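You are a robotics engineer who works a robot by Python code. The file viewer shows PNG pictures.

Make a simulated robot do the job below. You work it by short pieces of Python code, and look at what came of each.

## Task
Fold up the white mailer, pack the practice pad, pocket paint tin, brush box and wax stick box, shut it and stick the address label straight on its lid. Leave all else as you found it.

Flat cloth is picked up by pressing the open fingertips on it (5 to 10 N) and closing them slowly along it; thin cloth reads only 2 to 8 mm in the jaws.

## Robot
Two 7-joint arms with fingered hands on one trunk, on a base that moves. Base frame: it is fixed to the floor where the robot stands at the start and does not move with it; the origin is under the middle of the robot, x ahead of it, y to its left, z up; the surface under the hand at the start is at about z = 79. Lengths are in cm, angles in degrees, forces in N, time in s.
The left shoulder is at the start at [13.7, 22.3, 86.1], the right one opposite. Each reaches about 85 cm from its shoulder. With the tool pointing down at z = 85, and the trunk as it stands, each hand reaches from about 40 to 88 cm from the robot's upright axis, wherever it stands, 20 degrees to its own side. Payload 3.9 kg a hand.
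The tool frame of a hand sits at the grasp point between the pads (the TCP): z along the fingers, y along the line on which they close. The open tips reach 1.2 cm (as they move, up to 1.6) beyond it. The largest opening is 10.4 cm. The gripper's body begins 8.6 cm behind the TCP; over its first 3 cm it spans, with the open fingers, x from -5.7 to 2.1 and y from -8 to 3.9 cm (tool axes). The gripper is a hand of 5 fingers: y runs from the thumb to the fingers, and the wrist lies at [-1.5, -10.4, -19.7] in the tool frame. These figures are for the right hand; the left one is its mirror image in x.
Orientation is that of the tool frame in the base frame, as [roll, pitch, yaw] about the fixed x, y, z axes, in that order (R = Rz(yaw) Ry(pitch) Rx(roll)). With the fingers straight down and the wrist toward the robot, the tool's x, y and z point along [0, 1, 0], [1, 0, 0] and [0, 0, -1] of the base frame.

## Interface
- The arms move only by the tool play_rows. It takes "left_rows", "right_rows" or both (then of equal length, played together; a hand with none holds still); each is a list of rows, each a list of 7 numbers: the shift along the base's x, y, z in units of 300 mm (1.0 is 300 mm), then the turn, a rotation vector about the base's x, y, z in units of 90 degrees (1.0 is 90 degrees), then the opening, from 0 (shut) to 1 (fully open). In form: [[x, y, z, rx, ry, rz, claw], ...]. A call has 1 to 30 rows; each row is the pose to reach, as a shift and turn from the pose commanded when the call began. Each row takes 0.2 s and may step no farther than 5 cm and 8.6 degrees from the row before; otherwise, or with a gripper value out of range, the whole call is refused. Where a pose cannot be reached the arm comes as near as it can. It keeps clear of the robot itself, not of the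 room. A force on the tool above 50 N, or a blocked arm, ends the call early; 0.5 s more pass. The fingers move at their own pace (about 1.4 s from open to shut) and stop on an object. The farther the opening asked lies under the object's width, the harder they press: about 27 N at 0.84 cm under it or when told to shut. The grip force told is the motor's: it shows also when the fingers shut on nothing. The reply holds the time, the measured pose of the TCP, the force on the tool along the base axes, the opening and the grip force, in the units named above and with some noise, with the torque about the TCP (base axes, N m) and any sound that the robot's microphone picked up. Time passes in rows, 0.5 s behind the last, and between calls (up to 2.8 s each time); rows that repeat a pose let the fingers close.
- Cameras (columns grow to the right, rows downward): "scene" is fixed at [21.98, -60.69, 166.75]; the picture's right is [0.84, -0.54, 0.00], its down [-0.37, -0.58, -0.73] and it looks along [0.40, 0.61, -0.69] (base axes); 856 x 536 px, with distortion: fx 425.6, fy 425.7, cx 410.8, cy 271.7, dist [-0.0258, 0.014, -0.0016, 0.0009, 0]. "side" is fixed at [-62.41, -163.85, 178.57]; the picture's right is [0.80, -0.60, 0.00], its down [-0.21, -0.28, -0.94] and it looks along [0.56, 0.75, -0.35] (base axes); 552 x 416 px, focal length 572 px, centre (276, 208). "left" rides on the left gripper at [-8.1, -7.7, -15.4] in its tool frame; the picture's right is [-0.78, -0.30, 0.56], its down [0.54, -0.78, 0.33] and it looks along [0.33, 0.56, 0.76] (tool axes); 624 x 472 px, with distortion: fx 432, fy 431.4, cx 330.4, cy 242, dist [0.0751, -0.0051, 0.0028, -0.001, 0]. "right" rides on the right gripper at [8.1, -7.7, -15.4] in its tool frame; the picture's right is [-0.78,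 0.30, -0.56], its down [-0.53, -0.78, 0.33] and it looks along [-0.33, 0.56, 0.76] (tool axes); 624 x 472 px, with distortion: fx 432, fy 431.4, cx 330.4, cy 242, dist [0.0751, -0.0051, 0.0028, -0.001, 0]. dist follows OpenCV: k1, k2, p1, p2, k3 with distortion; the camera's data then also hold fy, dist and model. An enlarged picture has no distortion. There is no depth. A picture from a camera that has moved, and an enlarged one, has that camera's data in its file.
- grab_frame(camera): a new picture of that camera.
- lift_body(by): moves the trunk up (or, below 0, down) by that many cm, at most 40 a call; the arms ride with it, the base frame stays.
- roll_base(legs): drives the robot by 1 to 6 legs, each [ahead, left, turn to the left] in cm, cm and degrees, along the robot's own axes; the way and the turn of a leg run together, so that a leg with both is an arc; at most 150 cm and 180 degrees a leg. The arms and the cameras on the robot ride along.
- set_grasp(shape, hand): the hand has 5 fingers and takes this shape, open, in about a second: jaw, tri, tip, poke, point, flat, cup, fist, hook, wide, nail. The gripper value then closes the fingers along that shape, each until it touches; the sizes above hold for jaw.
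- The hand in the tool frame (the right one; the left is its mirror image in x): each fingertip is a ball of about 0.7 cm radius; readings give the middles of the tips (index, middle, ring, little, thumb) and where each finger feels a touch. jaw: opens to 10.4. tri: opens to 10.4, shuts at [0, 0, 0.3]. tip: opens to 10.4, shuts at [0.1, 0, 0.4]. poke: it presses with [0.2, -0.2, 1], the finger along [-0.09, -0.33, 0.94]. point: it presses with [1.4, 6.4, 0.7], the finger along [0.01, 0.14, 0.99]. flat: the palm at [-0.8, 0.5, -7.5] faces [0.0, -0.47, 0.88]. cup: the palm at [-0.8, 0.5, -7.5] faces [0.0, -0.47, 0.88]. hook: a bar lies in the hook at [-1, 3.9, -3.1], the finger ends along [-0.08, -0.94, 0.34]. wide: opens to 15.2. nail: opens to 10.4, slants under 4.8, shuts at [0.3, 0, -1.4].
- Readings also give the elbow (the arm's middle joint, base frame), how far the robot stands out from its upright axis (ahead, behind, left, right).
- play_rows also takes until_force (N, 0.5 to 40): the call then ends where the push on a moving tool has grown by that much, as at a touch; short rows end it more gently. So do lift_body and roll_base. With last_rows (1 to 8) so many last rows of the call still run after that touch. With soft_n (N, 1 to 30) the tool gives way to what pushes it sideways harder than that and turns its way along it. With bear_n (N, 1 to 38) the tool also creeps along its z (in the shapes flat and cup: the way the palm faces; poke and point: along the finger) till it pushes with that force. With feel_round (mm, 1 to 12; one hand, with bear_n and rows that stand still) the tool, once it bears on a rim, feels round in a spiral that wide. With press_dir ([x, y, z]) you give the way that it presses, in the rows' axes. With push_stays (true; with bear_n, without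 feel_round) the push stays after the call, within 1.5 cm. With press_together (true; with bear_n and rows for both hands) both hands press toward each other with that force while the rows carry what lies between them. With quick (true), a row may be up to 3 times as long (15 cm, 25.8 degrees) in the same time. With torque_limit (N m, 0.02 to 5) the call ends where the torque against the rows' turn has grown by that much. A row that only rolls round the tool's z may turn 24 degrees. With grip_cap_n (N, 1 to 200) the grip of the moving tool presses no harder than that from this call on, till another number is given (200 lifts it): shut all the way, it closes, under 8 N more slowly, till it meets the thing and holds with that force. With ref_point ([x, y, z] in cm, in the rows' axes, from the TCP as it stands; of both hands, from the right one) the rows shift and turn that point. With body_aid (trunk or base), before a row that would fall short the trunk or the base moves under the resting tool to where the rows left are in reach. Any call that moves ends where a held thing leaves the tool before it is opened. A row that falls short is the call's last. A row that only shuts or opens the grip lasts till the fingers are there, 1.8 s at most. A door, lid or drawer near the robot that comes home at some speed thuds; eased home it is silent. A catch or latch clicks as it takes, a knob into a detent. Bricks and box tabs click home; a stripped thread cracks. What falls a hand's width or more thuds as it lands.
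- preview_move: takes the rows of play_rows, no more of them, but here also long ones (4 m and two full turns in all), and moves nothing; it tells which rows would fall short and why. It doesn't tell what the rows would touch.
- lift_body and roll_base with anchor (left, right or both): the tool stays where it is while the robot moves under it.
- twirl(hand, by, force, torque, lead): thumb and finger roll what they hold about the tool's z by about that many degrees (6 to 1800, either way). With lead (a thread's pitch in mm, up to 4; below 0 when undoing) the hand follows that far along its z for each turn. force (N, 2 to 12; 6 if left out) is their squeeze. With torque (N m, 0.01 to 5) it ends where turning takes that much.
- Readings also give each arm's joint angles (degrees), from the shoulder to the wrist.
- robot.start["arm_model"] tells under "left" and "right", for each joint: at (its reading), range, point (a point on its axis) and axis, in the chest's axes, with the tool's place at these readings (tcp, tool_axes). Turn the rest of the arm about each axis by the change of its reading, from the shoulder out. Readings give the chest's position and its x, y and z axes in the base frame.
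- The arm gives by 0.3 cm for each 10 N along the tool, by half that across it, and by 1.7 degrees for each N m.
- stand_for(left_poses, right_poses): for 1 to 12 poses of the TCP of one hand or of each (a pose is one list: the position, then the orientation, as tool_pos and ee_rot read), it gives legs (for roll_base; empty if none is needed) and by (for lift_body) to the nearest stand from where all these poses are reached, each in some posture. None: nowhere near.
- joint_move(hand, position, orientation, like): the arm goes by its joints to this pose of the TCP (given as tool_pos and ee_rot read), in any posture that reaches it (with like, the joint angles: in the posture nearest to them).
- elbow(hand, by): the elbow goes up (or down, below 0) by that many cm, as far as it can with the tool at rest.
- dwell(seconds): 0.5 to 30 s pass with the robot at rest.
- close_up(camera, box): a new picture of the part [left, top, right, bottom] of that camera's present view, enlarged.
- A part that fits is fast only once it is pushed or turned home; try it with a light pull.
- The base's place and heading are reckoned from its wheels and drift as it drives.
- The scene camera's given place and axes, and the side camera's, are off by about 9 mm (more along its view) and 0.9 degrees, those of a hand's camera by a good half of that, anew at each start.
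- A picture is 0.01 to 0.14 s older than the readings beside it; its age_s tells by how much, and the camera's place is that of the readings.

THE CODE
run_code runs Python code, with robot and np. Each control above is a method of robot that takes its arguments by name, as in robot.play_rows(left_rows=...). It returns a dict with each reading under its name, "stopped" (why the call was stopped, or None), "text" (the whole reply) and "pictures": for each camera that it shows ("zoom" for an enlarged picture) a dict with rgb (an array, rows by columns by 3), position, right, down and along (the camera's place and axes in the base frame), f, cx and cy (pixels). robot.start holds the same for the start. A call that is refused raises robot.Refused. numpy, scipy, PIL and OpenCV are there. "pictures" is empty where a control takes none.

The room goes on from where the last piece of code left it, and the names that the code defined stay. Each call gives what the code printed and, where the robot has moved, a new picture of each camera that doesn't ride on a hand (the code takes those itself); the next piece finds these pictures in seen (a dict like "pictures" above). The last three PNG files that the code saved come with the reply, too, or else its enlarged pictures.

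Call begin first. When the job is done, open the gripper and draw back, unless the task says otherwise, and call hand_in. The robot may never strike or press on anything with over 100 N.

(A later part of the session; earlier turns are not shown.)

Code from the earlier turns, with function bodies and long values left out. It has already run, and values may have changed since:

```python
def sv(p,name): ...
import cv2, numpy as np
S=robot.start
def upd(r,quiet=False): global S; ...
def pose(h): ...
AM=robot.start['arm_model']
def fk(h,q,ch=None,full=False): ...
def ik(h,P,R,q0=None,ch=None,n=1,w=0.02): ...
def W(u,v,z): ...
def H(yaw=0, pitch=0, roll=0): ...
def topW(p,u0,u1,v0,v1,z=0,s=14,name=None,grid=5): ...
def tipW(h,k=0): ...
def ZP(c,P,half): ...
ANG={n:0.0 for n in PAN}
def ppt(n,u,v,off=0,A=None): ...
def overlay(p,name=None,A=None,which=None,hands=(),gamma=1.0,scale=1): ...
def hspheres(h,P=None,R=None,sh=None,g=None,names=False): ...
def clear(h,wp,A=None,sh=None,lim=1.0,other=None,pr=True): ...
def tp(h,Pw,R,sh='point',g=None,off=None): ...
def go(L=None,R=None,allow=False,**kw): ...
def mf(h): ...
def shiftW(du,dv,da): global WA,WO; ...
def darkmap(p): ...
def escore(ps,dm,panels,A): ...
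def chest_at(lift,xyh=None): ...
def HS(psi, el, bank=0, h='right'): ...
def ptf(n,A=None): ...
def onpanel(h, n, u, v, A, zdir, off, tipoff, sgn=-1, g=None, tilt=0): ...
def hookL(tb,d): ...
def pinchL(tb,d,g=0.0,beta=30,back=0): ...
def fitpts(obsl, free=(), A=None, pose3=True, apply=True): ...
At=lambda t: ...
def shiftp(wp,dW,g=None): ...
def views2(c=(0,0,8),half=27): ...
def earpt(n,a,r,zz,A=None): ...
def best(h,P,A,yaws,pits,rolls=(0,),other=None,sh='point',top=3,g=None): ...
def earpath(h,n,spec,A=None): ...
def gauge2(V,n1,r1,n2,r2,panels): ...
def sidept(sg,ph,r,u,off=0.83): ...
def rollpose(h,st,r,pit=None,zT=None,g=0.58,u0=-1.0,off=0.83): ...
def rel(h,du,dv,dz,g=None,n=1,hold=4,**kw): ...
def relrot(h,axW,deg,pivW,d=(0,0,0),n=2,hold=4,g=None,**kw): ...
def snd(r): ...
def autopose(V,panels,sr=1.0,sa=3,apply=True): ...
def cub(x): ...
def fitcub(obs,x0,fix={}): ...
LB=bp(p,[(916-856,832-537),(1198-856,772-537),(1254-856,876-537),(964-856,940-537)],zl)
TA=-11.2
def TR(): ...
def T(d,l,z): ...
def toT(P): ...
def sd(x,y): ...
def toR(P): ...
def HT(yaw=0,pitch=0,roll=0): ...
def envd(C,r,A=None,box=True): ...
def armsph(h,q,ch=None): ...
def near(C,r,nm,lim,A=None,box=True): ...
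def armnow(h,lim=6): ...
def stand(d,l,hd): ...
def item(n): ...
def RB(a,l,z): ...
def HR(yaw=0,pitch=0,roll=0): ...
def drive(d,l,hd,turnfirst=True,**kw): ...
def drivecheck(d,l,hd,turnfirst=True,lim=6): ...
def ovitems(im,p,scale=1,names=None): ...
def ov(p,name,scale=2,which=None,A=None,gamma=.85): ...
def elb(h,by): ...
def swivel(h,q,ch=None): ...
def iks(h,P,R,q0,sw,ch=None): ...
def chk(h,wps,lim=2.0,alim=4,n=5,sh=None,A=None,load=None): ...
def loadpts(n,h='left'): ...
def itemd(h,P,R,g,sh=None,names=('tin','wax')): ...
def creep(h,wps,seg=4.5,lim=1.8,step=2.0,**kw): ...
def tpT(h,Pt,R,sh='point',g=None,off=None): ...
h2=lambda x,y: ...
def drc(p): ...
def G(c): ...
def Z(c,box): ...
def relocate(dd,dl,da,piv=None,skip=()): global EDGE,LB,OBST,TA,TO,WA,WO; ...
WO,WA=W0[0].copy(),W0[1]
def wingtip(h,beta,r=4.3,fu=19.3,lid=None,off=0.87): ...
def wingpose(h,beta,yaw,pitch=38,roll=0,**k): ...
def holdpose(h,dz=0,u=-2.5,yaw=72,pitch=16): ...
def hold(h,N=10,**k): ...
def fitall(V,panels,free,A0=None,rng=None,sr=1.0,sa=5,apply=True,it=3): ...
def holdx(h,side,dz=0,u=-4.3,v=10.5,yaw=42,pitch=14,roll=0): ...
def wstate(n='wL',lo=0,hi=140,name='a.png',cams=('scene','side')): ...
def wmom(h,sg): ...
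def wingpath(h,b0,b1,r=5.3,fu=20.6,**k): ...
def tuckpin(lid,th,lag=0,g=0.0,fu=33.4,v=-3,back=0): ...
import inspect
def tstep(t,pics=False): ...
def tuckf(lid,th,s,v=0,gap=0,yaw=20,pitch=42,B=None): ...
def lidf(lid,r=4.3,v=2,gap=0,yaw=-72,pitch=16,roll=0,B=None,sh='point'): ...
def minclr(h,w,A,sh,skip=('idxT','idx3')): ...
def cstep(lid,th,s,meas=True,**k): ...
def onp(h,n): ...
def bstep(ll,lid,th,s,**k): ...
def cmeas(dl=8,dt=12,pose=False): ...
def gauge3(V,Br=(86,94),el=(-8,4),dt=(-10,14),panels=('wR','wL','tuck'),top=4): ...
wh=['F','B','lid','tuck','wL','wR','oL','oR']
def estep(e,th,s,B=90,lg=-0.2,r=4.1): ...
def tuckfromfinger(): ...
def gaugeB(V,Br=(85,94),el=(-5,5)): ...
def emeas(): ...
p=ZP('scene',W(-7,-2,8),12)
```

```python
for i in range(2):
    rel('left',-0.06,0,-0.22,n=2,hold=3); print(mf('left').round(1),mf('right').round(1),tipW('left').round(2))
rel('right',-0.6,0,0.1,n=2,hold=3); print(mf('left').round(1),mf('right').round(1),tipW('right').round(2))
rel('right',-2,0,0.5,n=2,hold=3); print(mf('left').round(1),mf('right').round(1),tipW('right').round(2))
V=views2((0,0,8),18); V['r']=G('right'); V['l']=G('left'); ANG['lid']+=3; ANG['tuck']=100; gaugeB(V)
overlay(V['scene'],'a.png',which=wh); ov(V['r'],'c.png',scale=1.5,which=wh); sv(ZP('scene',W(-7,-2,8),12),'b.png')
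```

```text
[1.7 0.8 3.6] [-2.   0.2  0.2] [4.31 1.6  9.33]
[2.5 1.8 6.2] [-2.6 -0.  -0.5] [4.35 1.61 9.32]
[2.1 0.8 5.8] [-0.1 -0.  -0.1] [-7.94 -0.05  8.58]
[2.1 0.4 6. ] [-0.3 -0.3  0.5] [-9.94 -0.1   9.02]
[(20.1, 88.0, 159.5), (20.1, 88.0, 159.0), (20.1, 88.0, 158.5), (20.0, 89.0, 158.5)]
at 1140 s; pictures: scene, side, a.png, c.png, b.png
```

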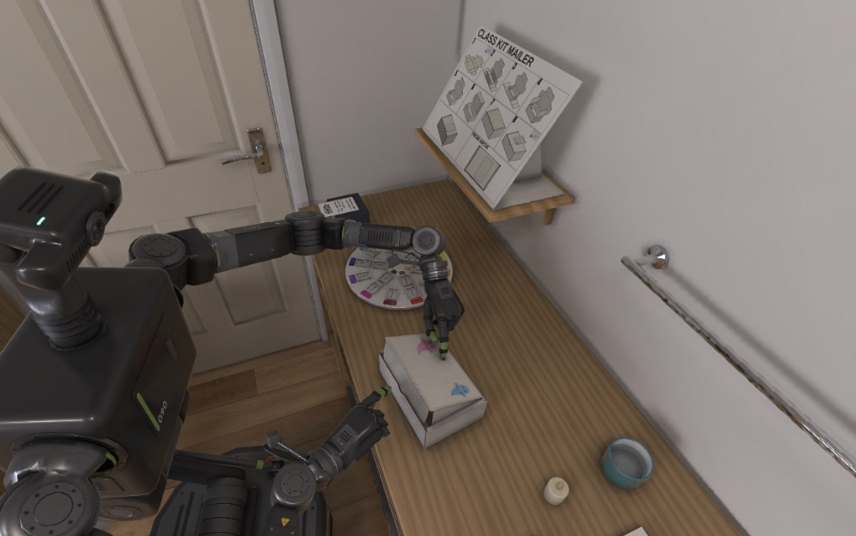

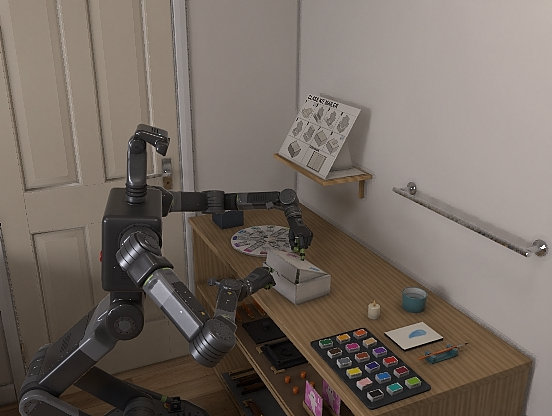

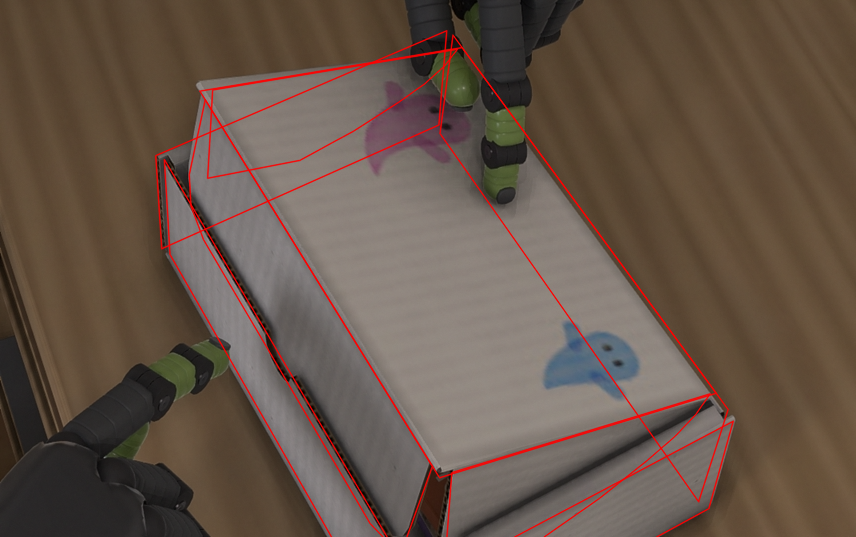

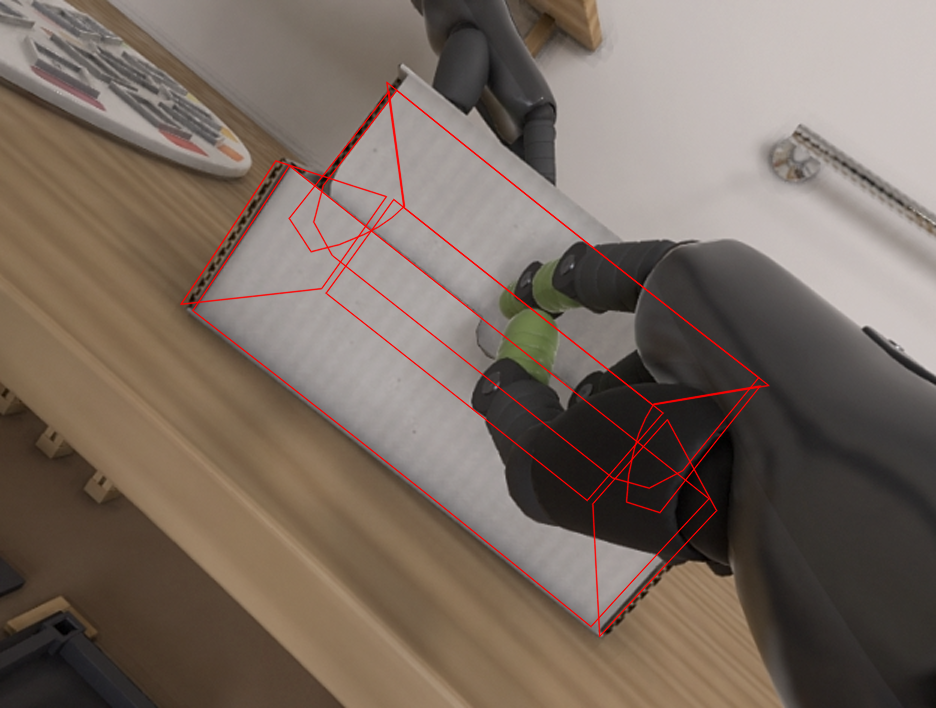

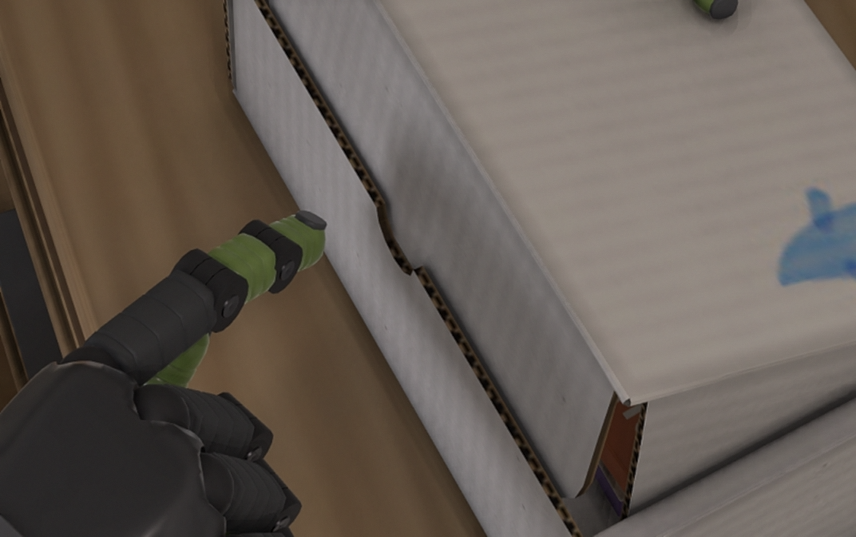

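```python
ANG['B'],ANG['lid']=89.,68.
def lidr(e,r=12.4,v=-1,gap=0,B=89): return tp('right',ppt('lid',14.4+r,v,-0.82-gap,{'B':B,'lid':e-B}),H(20,24))
wr=[tp('right',(-10.5,-1,16.5),H(20,32)),lidr(157,gap=3),lidr(157,gap=0.8)]
chk('right',wr); clear('right',(*lidr(180)[:2],1.0),A={'lid':91,'tuck':90}); clear('right',(*wr[-1][:2],1.0))
go(R=wr,step=2,show=False)
def dstep(e,**k):
    r=go(R=[lidr(e,**k)],step=0.3,hold=3,show=False,until_force=14)
    print(e,'R',mf('right').round(1),'L',mf('left').round(1),tipW('right').round(2),r['stopped'],[l for l in r['text'].split('\n') if 'sound' in l or 'click' in l])
    return r
for e in (159,163,167,171): 
    r=dstep(e)
    if r['stopped']: break
ANG['lid']=e-89.; ANG['tuck']=96.
V=views2((0,0,7),18); overlay(V['scene'],'a.png',which=wh); ov(G('right'),'c.png',scale=1.5,which=wh); ov(G('left'),'b.png',scale=1.5,which=wh)
```

```text
0 [66, 46, -74, 135, 18, -51, 57] err 0.0 {}
1 [75, 36, -74, 117, 36, -52, 46] err 0.0 {}
2 [72, 37, -75, 118, 33, -51, 48] err 0.0 {'lid/idx': 0.8, 'tuck/idx': 1.4}
[('lid', 'idxT', 0.0), ('tuck', 'idxT', 0.9)]
[('lid', 'idxT', 0.8)]
159 R [-0.1  0.2  0.1] L [ 1.9 -0.9  5.3] [-3.99 -1.12 12.47] None []
163 R [0.5 0.1 0.7] L [ 0.6 -0.7  3.1] [-4.38 -1.02 11.88] None []
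167 R [ 0.6 -0.1  1.2] L [ 0.4 -0.4  1.3] [-4.6  -0.85 11.26] None []
171 R [0.  0.2 2.3] L [0.1 0.4 0.3] [-4.97 -0.97 10.14] None []
at 1150 s; pictures: scene, side, a.png, c.png, b.png
```

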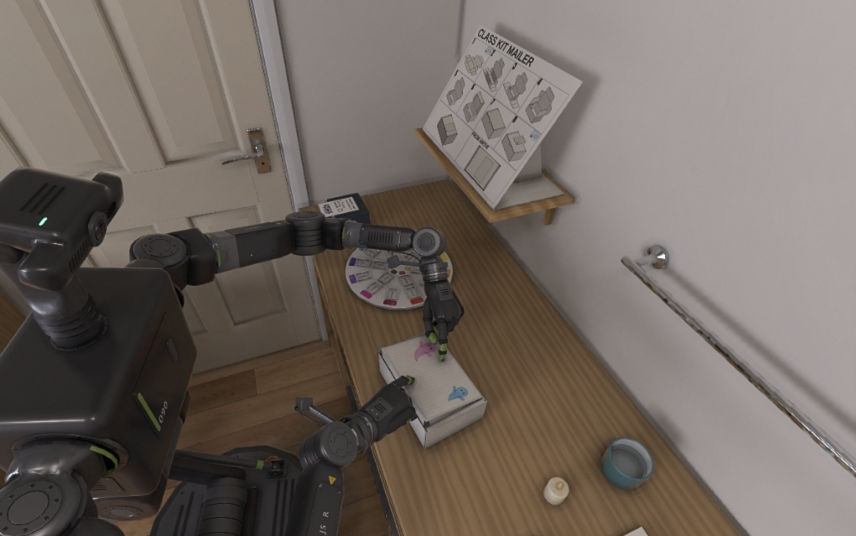

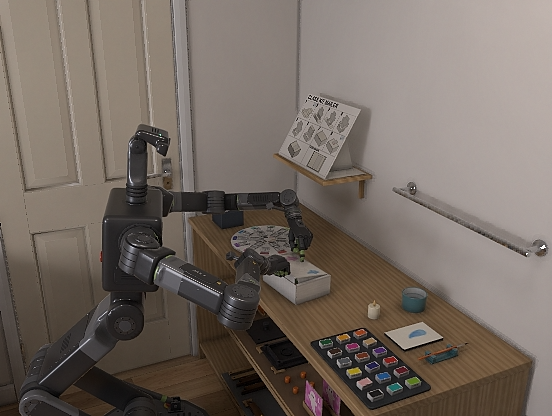

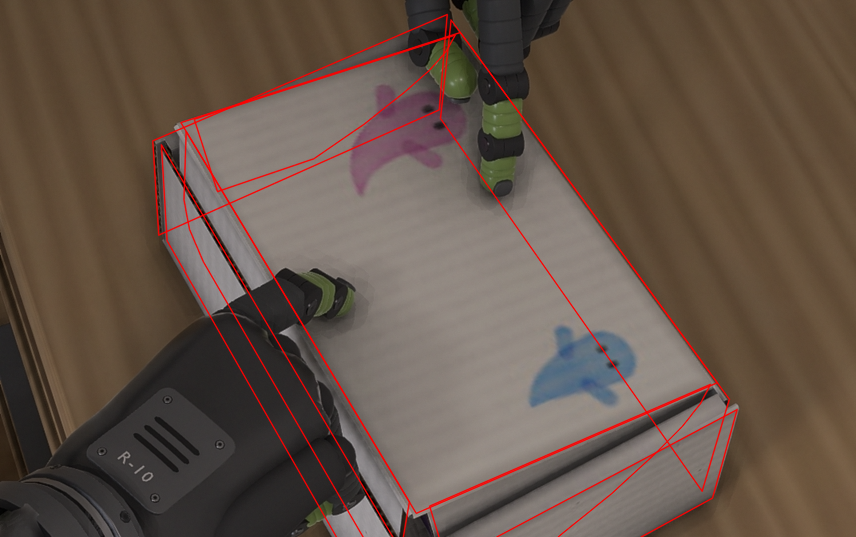

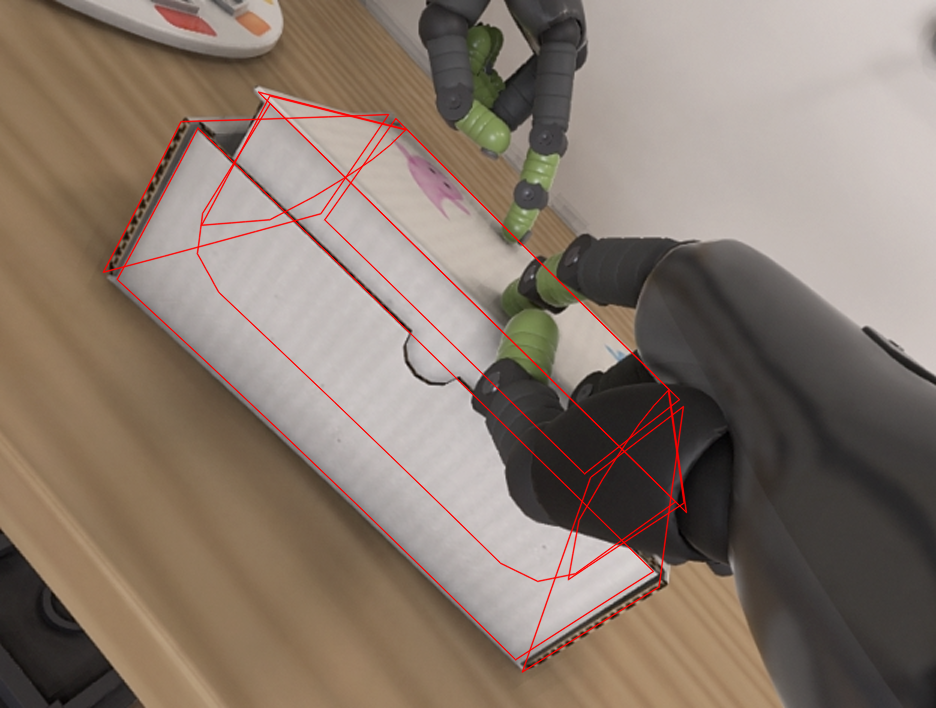

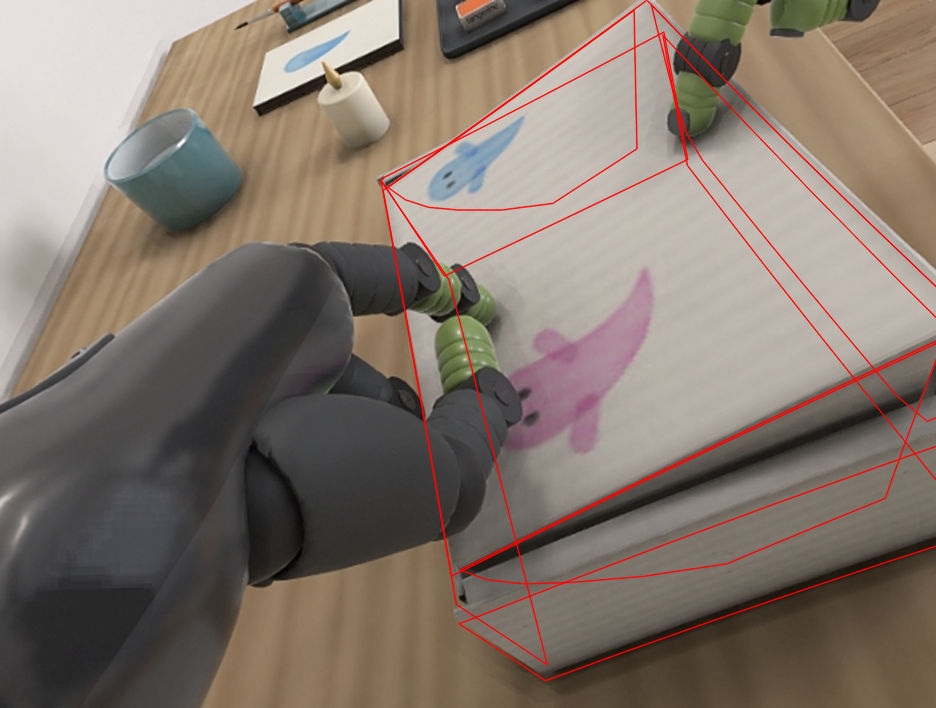

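```python
rel('left',0,1.5,2.5,n=3,hold=0)
for e in (175,178,180,182,184):
    r=dstep(e)
    if r['stopped'] or mf('right')[2]>7: break
ANG['lid']=180-89.; ANG['tuck']=91.
V=views2((0,0,7),18); overlay(V['scene'],'a.png',which=wh); ov(G('right'),'c.png',scale=1.5,which=[]); ov(G('left'),'b.png',scale=1.5,which=[])
```

```text
175 R [0.2 0.  1.6] L [-0.   0.2 -0.4] [-5.23 -0.96  9.05] None []
178 R [-0.4  0.   2.2] L [ 0.   0.2 -0.1] [-5.04 -1.09  8.68] None []
180 R [ 1.  -0.2  1.8] L [-0.  0.  0.] [-5.31 -0.9   8.25] None []
182 R [-0.1  0.6  1.2] L [-0.  -0.1  0. ] [-5.31 -1.13  7.88] None []
184 R [-2.2 -0.6  4.7] L [0. 0. 0.] [-5.14 -0.99  7.74] None []
at 1159 s; pictures: scene, side, a.png, c.png, b.png
```

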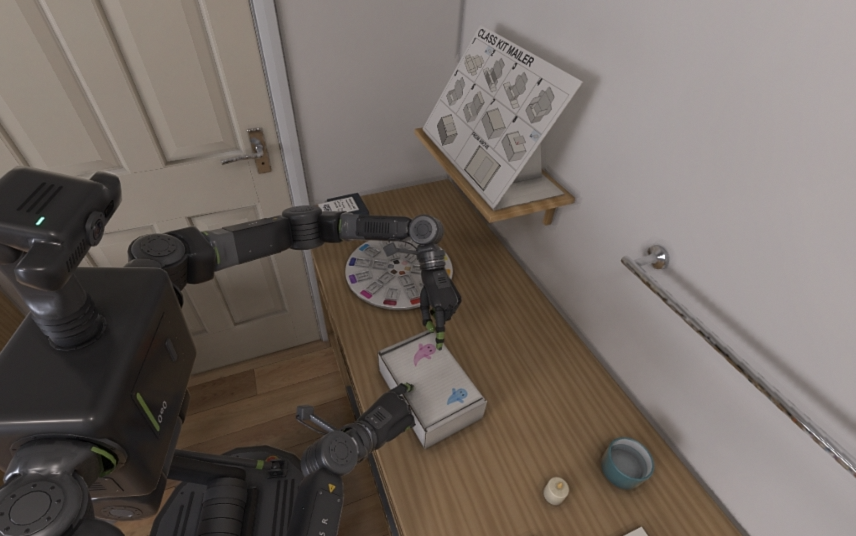

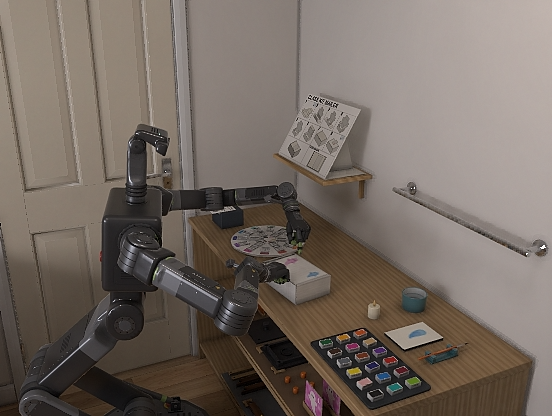

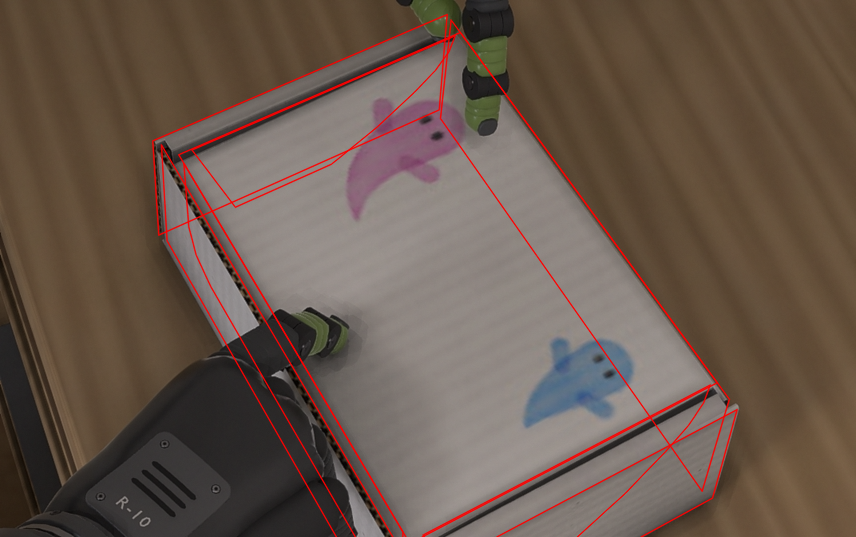

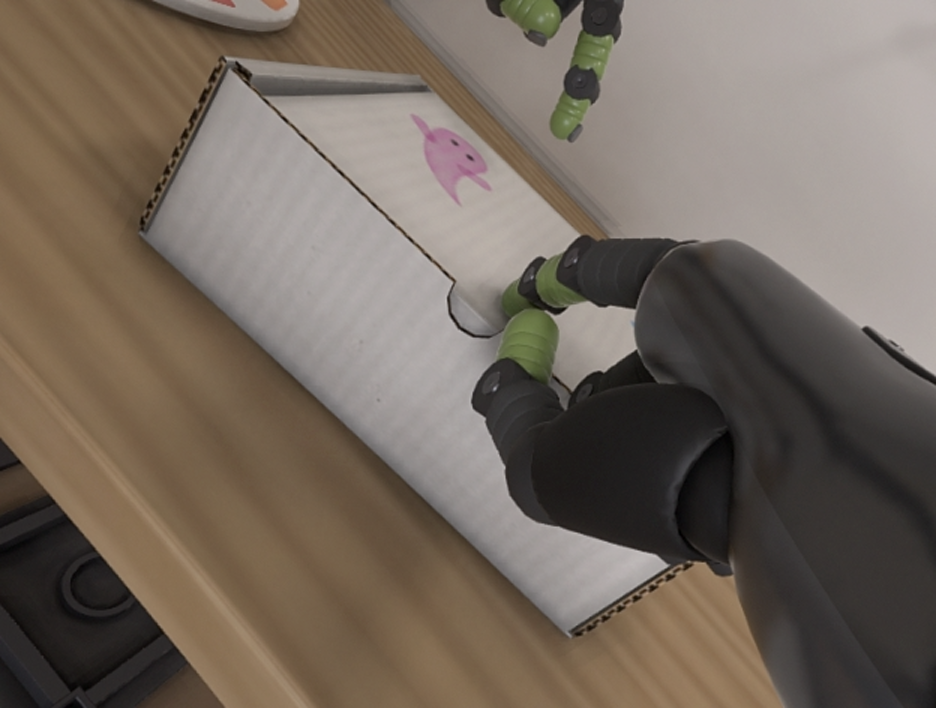

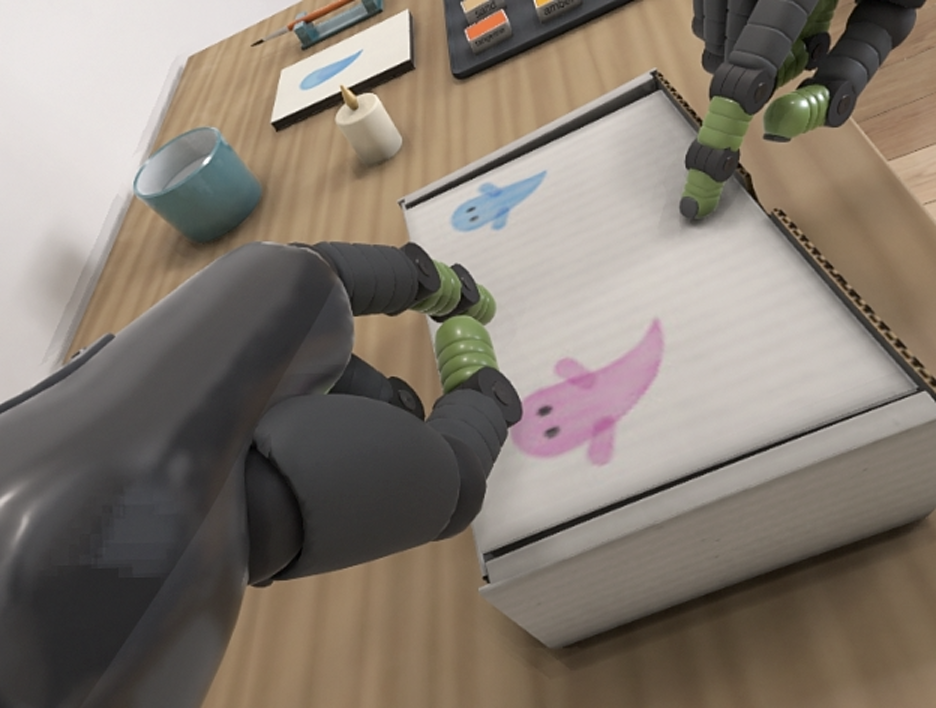

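```python
upd(robot.dwell(seconds=4)); print(mf('right'))
for e in (182,180,178,175,171):
    r=dstep(e); print(S.get('right_touch'))
upd(robot.dwell(seconds=3))
V=views2((0,0,7),18); overlay(V['scene'],'a.png',which=[]); ov(G('right'),'c.png',scale=1.5,which=[]); ov(G('left'),'b.png',scale=1.5,which=[])
```

```text
[-1.48 -0.19  4.78]
182 R [-0.4  0.6  3.6] L [ 0.3 -0.1  0. ] [-5.3  -1.1   7.57] None []
[[1.42, 6.17, 0.45], None, None, None, None]
180 R [ 0.4 -0.   0. ] L [ 0.2 -0.1 -0.3] [-5.27 -1.28  7.99] None []
None
178 R [-0.  -0.2 -0.3] L [ 0.  -0.1  0.2] [-5.11 -1.05  8.59] None []
None
175 R [-0.1 -0.2 -0.2] L [0.1 0.3 0.3] [-5.19 -1.11  9.28] None []
None
171 R [ 0.2 -0.  -0.1] L [-0.   0.1  0.2] [-5.01 -1.24 10.3 ] None []
None
at 1173 s; pictures: scene, side, a.png, c.png, b.png
```

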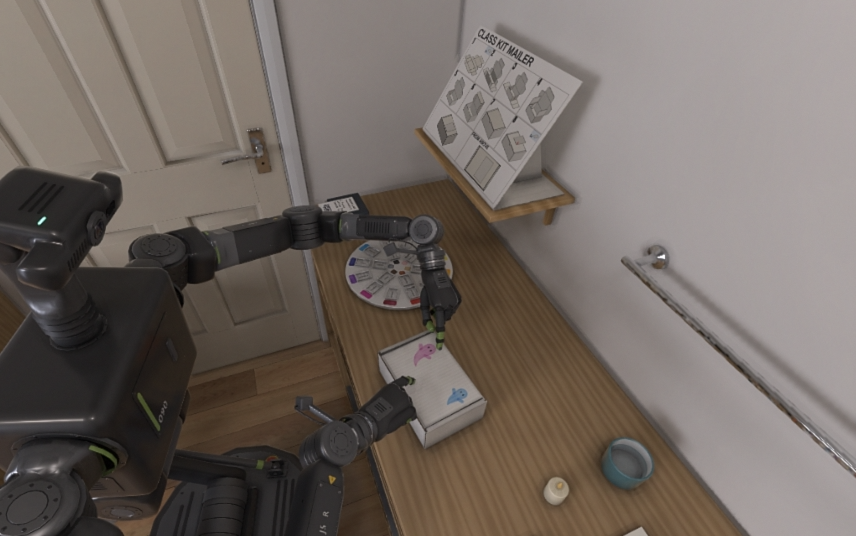

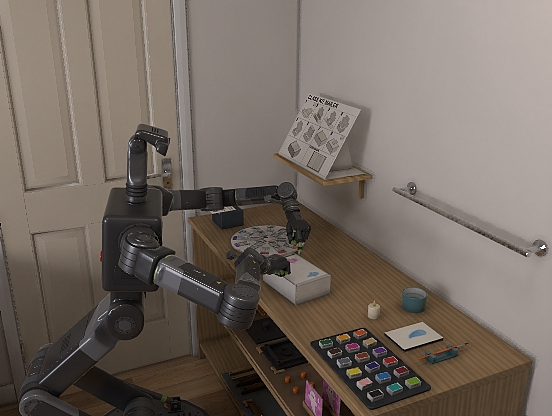

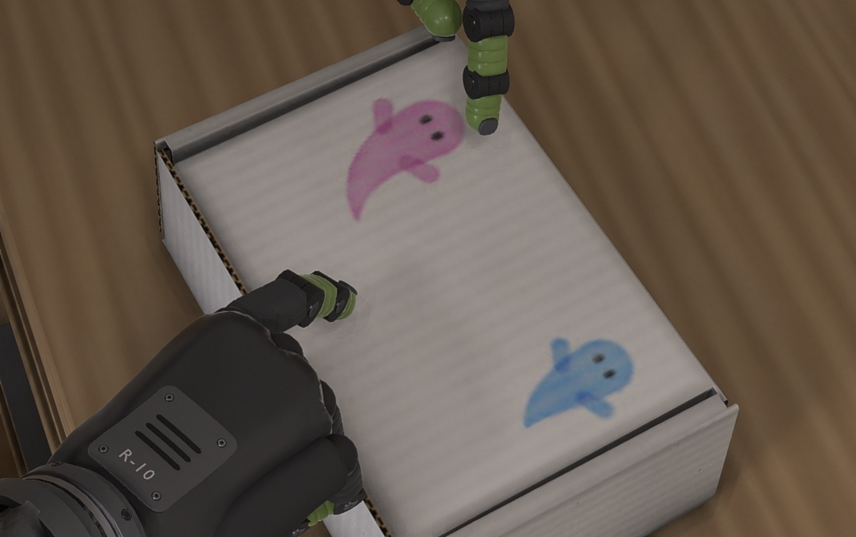

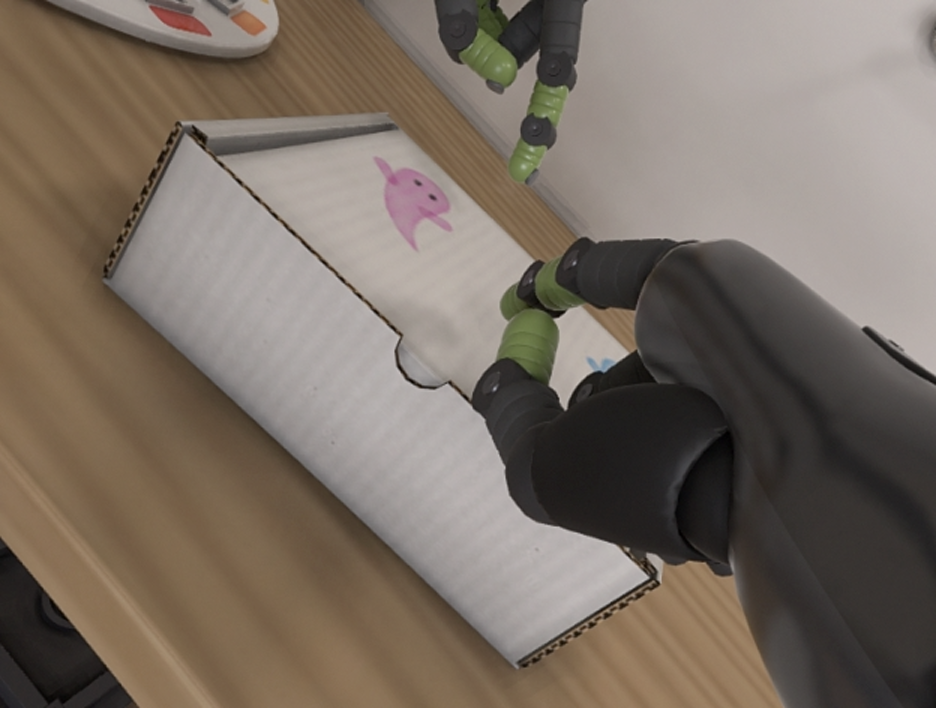

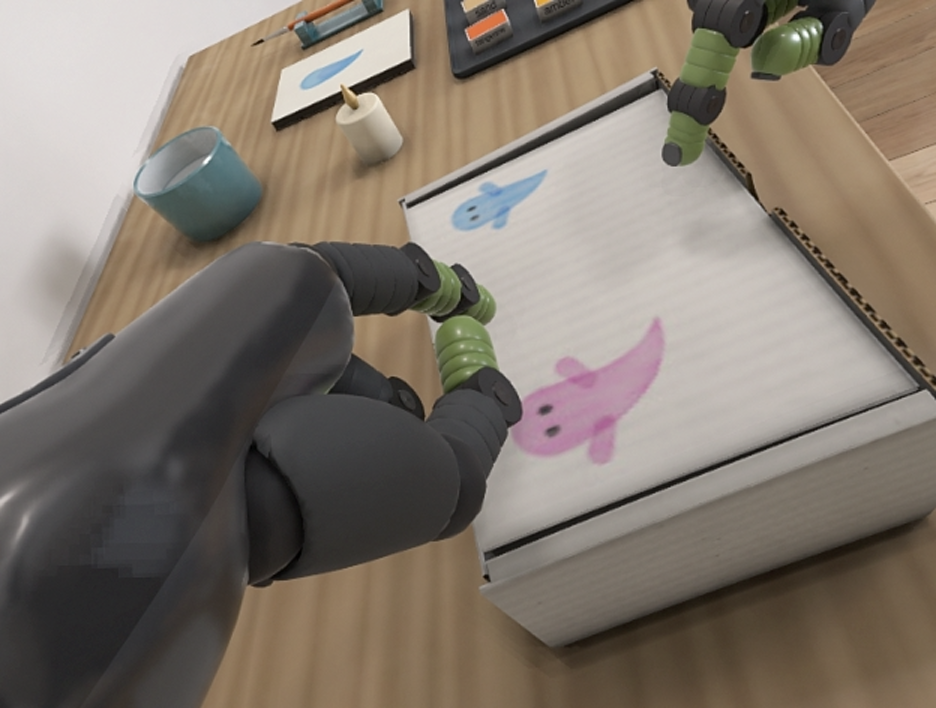

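```python
ANG.update(B=89.,lid=93.7,tuck=88.,wL=88.,wR=88.)
go(R=[tp('right',(-9,-4,16),H(20,24)),tp('right',(-8,-20,22),H(35,20))],show=False)
wl=[tp('left',(3,5,15),H(-90,8,-10)),tp('left',(-3,14,20),H(-70,12,0))]
chk('left',wl); go(L=wl)
V=views2((0,0,7),16); V['l']=G('left'); V['r']=G('right')
topW(V['scene'],-10,10,-14,14,z=7.25,s=30,name='a.png',grid=2)
p=Z('scene',[455,135,515,200]); sv(p,'b.png'); sv(V['r'],'c.png')
```

```text
0 [77, 46, -58, 76, 109, -76, -40] err 0.0 {}
1 [47, 71, -25, 118, 94, -64, -10] err 0.0 {}
t=1178.1 stopped=None
 L pos[52.16, -0.51, 97.73] rot[167.8, 0.1, 15.2] F[-0.5, -0.6, -0.1] w=0.0 gf=0.1 q[71, 79, -54, 119, 100, -54, -12]
 R pos[40.33, -44.51, 98.91] rot[159.9, 0.5, 120.6] F[0.5, -0.8, 0.4] w=9.62 gf=0.1 q[100, 62, -90, 100, 118, -41, -31]
 left joints allow a turn about the tool's z of: [170.0, -160.0]
at 1178 s; pictures: scene, side, a.png, b.png, c.png
```

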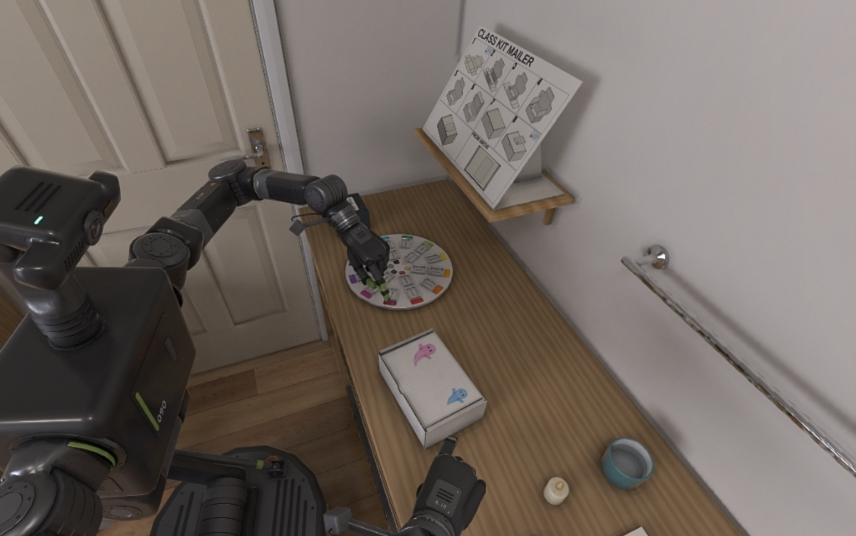

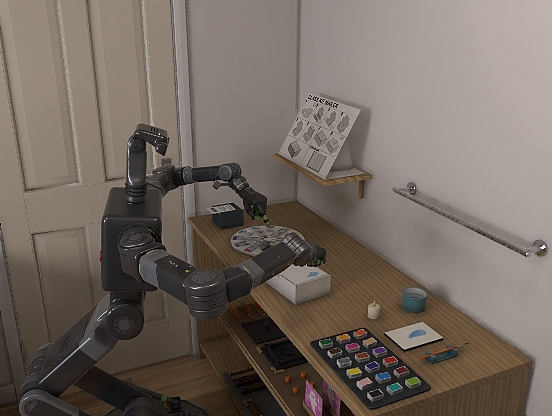

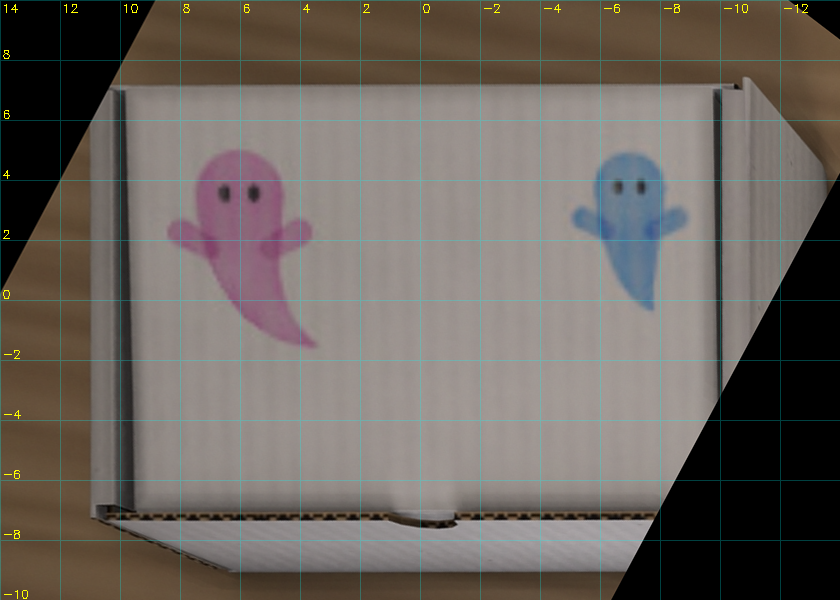

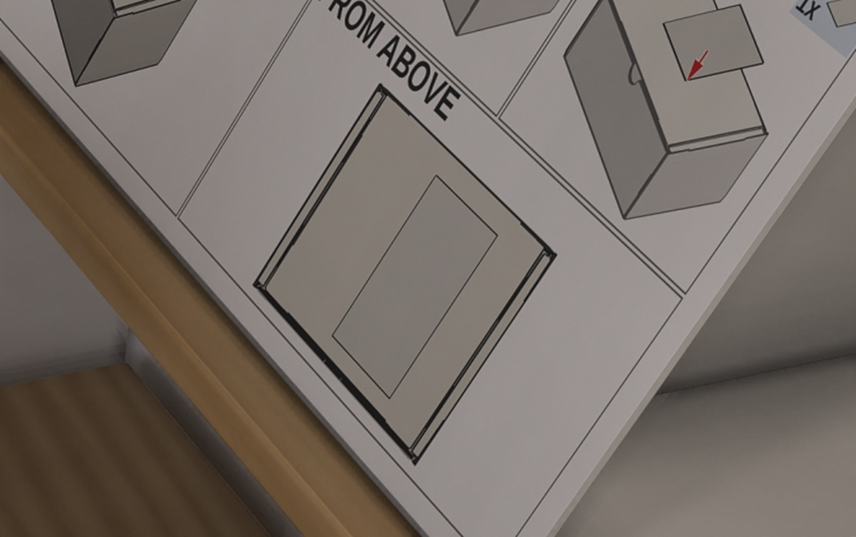

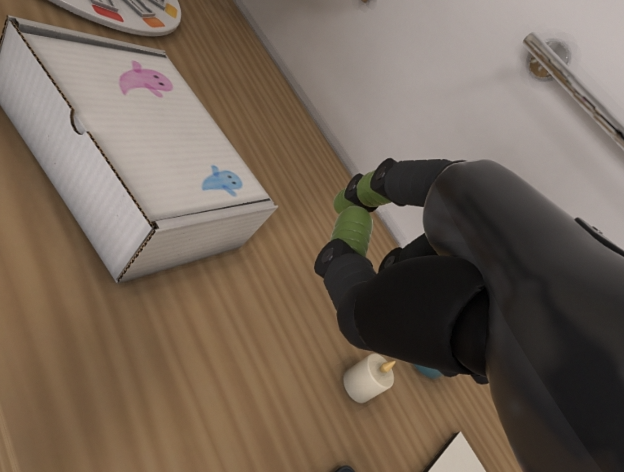

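```python
src=np.float32([[382,84],[557,255],[416,464],[253,285]]); dst=np.float32([[7.3,11.1],[7.3,-11.1],[-7.3,-11.1],[-7.3,11.1]])
Hm=cv2.getPerspectiveTransform(src,dst)
print(cv2.perspectiveTransform(np.float32([[[437,176],[497,236],[390,398],[332,336]]]),Hm).round(2))
p=Z('scene',[300,180,385,245]); sv(p,'a.png')
p=Z('side',[200,192,256,234]); sv(p,'b.png')
p=Z('scene',[428,95,545,170]); sv(p,'c.png')
print(toT(LB).round(2))
```

```text
[[[ 5.67  1.86]
  [ 5.64 -5.76]
  [-5.74 -5.84]
  [-5.78  1.88]]]
[[ 7.64 52.7   7.55]
 [19.01 52.85  7.55]
 [19.05 45.34  7.55]
 [ 7.75 45.23  7.55]]
at 1178 s; pictures: a.png, b.png, c.png
```

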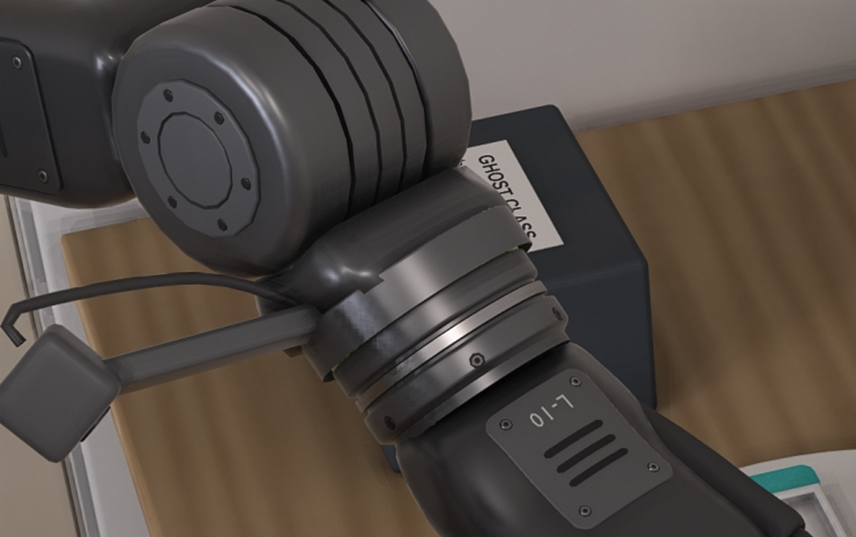

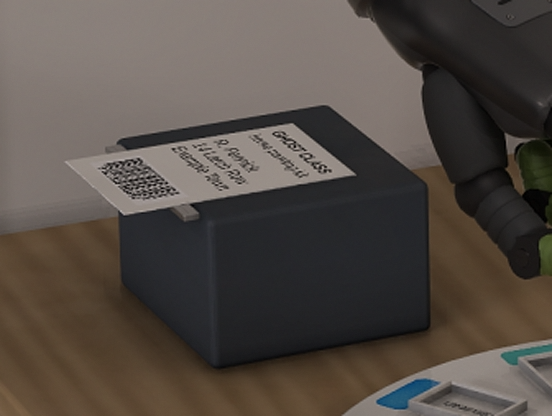

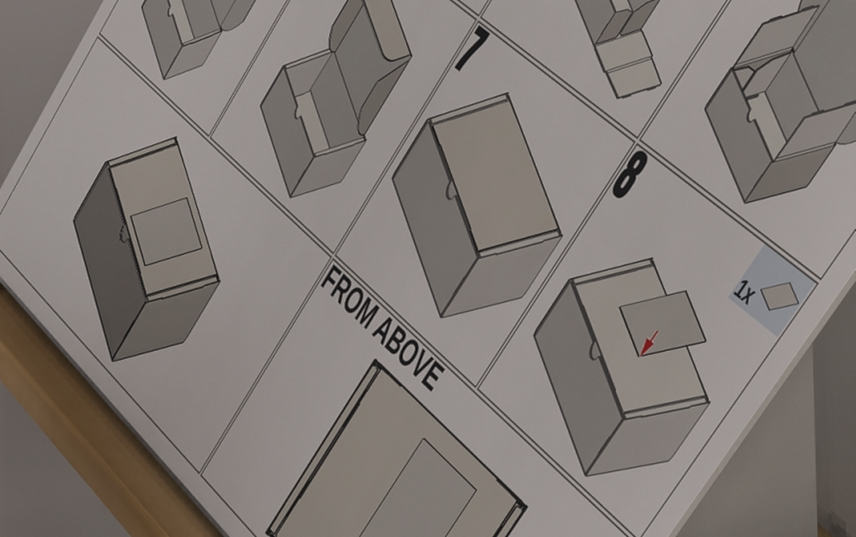

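```python
print(AM['right']['range']); print(AM['left']['range'])
def labpin(h,yaw,pitch,d=8.9,l=49.0,z=7.5,back=0,g=0.3):
    R=HT(yaw,pitch); return (T(d,l,z)-R@np.array([0,-0.3,0.35+back]),R,g)
for h,yaw in (('right',0),('right',20),('right',35),('left',0),('left',-20)):
    for pitch in (90,82,75):
        w=labpin(h,yaw,pitch); print(h,yaw,pitch,near(*hspheres(h,w[0],w[1],'jaw',0.2,True),3.5,box=False))
```

```text
[[-66.0, 170.0], [-23.0, 147.0], [-147.0, 147.0], [2.0, 144.0], [-164.0, 164.0], [-115.0, 115.0], [-172.0, 172.0]]
[[-66.0, 170.0], [-23.0, 147.0], [-147.0, 147.0], [2.0, 144.0], [-164.0, 164.0], [-115.0, 115.0], [-172.0, 172.0]]
right 0 90 [('table', 'wrist0', 1.9), ('lwall', 'cam', 3.5), ('disp', 'thbT', 1.0), ('label', 'thbT', 0.5)]
right 0 82 [('table', 'wrist0', 3.4), ('lwall', 'cam', 3.5), ('disp', 'thbT', 1.2), ('label', 'thbT', 0.5)]
right 0 75 [('lwall', 'cam', 3.5), ('disp', 'idxT', 1.3), ('label', 'thbT', 0.4)]
right 20 90 [('table', 'wrist0', 0.7), ('disp', 'thbT', 1.0), ('label', 'thbT', 0.5)]
right 20 82 [('table', 'wrist0', 2.4), ('disp', 'thbT', 1.2), ('label', 'thbT', 0.5)]
right 20 75 [('disp', 'midT', 1.2), ('label', 'thbT', 0.4)]
right 35 90 [('table', 'wrist0', -0.8), ('disp', 'thbT', 1.0), ('label', 'thbT', 0.5)]
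right 35 82 [('table', 'wrist0', 1.1), ('disp', 'ringT', 1.1), ('label', 'thbT', 0.5)]
right 35 75 [('table', 'wrist0', 2.8), ('disp', 'ringT', 1.1), ('label', 'thbT', 0.4)]
left 0 90 [('table', 'wrist0', 1.9), ('disp', 'thbT', 1.0), ('label', 'thbT', 0.5)]
left 0 82 [('table', 'wrist0', 3.4), ('disp', 'thbT', 1.2), ('label', 'thbT', 0.5)]
left 0 75 [('disp', 'midT', 1.3), ('label', 'thbT', 0.4)]
left -20 90 [('table', 'wrist0', 0.7), ('lwall', 'wristT', 1.7), ('disp', 'thbT', 1.0), ('label', 'thbT', 0.5)]
left -20 82 [('table', 'wrist0', 2.4), ('lwall', 'wristT', 1.3), ('disp', 'thbT', 1.2), ('label', 'thbT', 0.5)]
left -20 75 [('lwall', 'wristT', 1.1), ('disp', 'midT', 1.2), ('label', 'thbT', 0.4)]
at 1178 s; pictures: none, as the robot has not moved
```

```python
res=[]
for lift in (12,20):
  for d in (-40,-46,-52):
    for l in (14,22,30):
      for hd in (15,30,45):
        ch=chest_at(lift,stand(d,l,hd)); ok=[]
        for w in (labpin('right',20,82,back=6),labpin('right',20,82),labpin('right',20,70,z=17,d=6)):
            s=ik('right',w[0],w[1],q0=[40,30,-50,80,0,-20,40],ch=ch)
            if not s: ok=None; break
            pts=fk('right',s[0][0],ch,True)[2]; e=envd(*armsph('right',s[0][0],ch)[:2],box=False)
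            ok.append((s[0][1],np.linalg.norm(pts[1]-pts[5]),min(v.min() for v in e.values()),s[0][0]))
        if ok:
            shl=toT(fk('left',np.array([0,0,0,90,0,0,0.]),ch,True)[2][1])
            res.append((round(min(o[0] for o in ok)),lift,d,l,hd,[round(o[1]) for o in ok],round(min(o[2] for o in ok),1),ok[1][3].round().astype(int).tolist(),shl.round().tolist()))
for r in sorted(res,reverse=True)[:22]: print(r)
```

```text
(35, 20, -52, 22, 45, [45, 49, 40], np.float64(6.0), [26, 19, -38, 84, -97, -63, 107], [-65.0, 41.0, 31.0])
(35, 12, -52, 14, 45, [44, 48, 41], np.float64(6.0), [44, 16, -44, 89, -84, -65, 90], [-63.0, 35.0, 22.0])
(34, 20, -52, 30, 30, [45, 49, 39], np.float64(6.0), [29, 17, -46, 85, -98, -57, 112], [-59.0, 51.0, 31.0])
(33, 20, -52, 14, 45, [51, 55, 46], np.float64(6.0), [38, 10, -45, 67, -96, -66, 110], [-65.0, 33.0, 31.0])
(33, 12, -52, 30, 15, [42, 47, 39], np.float64(6.0), [48, 10, -60, 91, -83, -55, 98], [-51.0, 53.0, 22.0])
(33, 12, -52, 22, 30, [43, 47, 40], np.float64(6.0), [45, 12, -51, 91, -85, -59, 93], [-57.0, 45.0, 22.0])
(32, 20, -46, 14, 45, [49, 53, 44], np.float64(6.0), [35, 10, -51, 74, -93, -73, 103], [-59.0, 33.0, 31.0])
(31, 20, -46, 22, 30, [48, 52, 43], np.float64(6.0), [37, 9, -61, 78, -92, -69, 106], [-53.0, 43.0, 31.0])
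(31, 20, -52, 22, 30, [50, 54, 45], np.float64(6.0), [40, 8, -55, 69, -95, -63, 113], [-59.0, 43.0, 31.0])
(30, 20, -46, 30, 15, [46, 51, 41], np.float64(6.0), [34, 7, -63, 81, -97, -60, 111], [-48.0, 53.0, 31.0])
(30, 20, -52, 30, 15, [49, 54, 45], np.float64(6.0), [45, 7, -68, 70, -91, -61, 119], [-54.0, 53.0, 31.0])
(30, 12, -46, 14, 45, [42, 45, 39], np.float64(3.1), [40, 13, -47, 95, -87, -69, 85], [-57.0, 35.0, 22.0])
(29, 20, -40, 30, 15, [44, 48, 38], np.float64(6.0), [29, 7, -66, 89, -99, -63, 105], [-42.0, 53.0, 31.0])
(29, 20, -46, 22, 45, [43, 47, 37], np.float64(6.0), [21, 16, -40, 91, -99, -66, 102], [-59.0, 41.0, 31.0])
(28, 12, -46, 22, 30, [40, 44, 37], np.float64(3.8), [42, 11, -57, 98, -85, -66, 87], [-51.0, 45.0, 22.0])
(27, 20, -40, 22, 30, [46, 49, 41], np.float64(5.4), [31, 7, -63, 84, -95, -73, 100], [-47.0, 43.0, 31.0])
(27, 20, -40, 14, 45, [48, 51, 43], np.float64(3.1), [32, 7, -54, 79, -95, -77, 98], [-53.0, 33.0, 31.0])
(27, 20, -46, 30, 30, [42, 46, 36], np.float64(6.0), [21, 15, -45, 93, -102, -58, 106], [-53.0, 51.0, 31.0])
(26, 20, -40, 22, 45, [42, 45, 36], np.float64(5.3), [17, 14, -45, 96, -102, -70, 96], [-53.0, 41.0, 31.0])
(26, 12, -46, 30, 15, [39, 44, 36], np.float64(5.7), [44, 11, -65, 100, -82, -61, 91], [-45.0, 53.0, 22.0])
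(26, 12, -52, 14, 30, [49, 53, 47], np.float64(5.7), [58, 3, -64, 72, -79, -68, 99], [-57.0, 37.0, 22.0])
(24, 12, -40, 14, 45, [41, 44, 38], np.float64(0.2), [37, 9, -51, 99, -91, -73, 79], [-51.0, 35.0, 22.0])
at 1178 s; pictures: none, as the robot has not moved
```

```python
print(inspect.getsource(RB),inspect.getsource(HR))
WSAVE=(toT(WO).copy(),WA-TA); print(WSAVE)
drivecheck(-55,-8,0,turnfirst=False)
drive(-55,-8,0,turnfirst=False)
print(toR(pose('left')[0]),toR(pose('right')[0]),toR(np.array(S['left_elbow'])),toR(np.array(S['right_elbow'])))
```

```text
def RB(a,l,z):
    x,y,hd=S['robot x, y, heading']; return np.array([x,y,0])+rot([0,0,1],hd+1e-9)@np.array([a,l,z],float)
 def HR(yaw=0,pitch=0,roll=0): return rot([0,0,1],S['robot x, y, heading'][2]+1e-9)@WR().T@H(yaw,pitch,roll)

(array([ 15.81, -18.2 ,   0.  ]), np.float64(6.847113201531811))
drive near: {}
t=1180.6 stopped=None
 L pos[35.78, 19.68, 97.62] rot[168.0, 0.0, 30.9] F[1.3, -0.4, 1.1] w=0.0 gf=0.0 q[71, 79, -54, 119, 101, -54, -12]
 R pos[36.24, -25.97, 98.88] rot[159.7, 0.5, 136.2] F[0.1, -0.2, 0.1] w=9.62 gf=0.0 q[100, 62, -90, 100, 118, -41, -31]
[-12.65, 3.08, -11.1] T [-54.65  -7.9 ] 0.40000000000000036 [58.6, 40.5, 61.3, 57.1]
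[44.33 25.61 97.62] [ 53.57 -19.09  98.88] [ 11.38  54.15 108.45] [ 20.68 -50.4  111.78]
at 1181 s; pictures: scene, side
```

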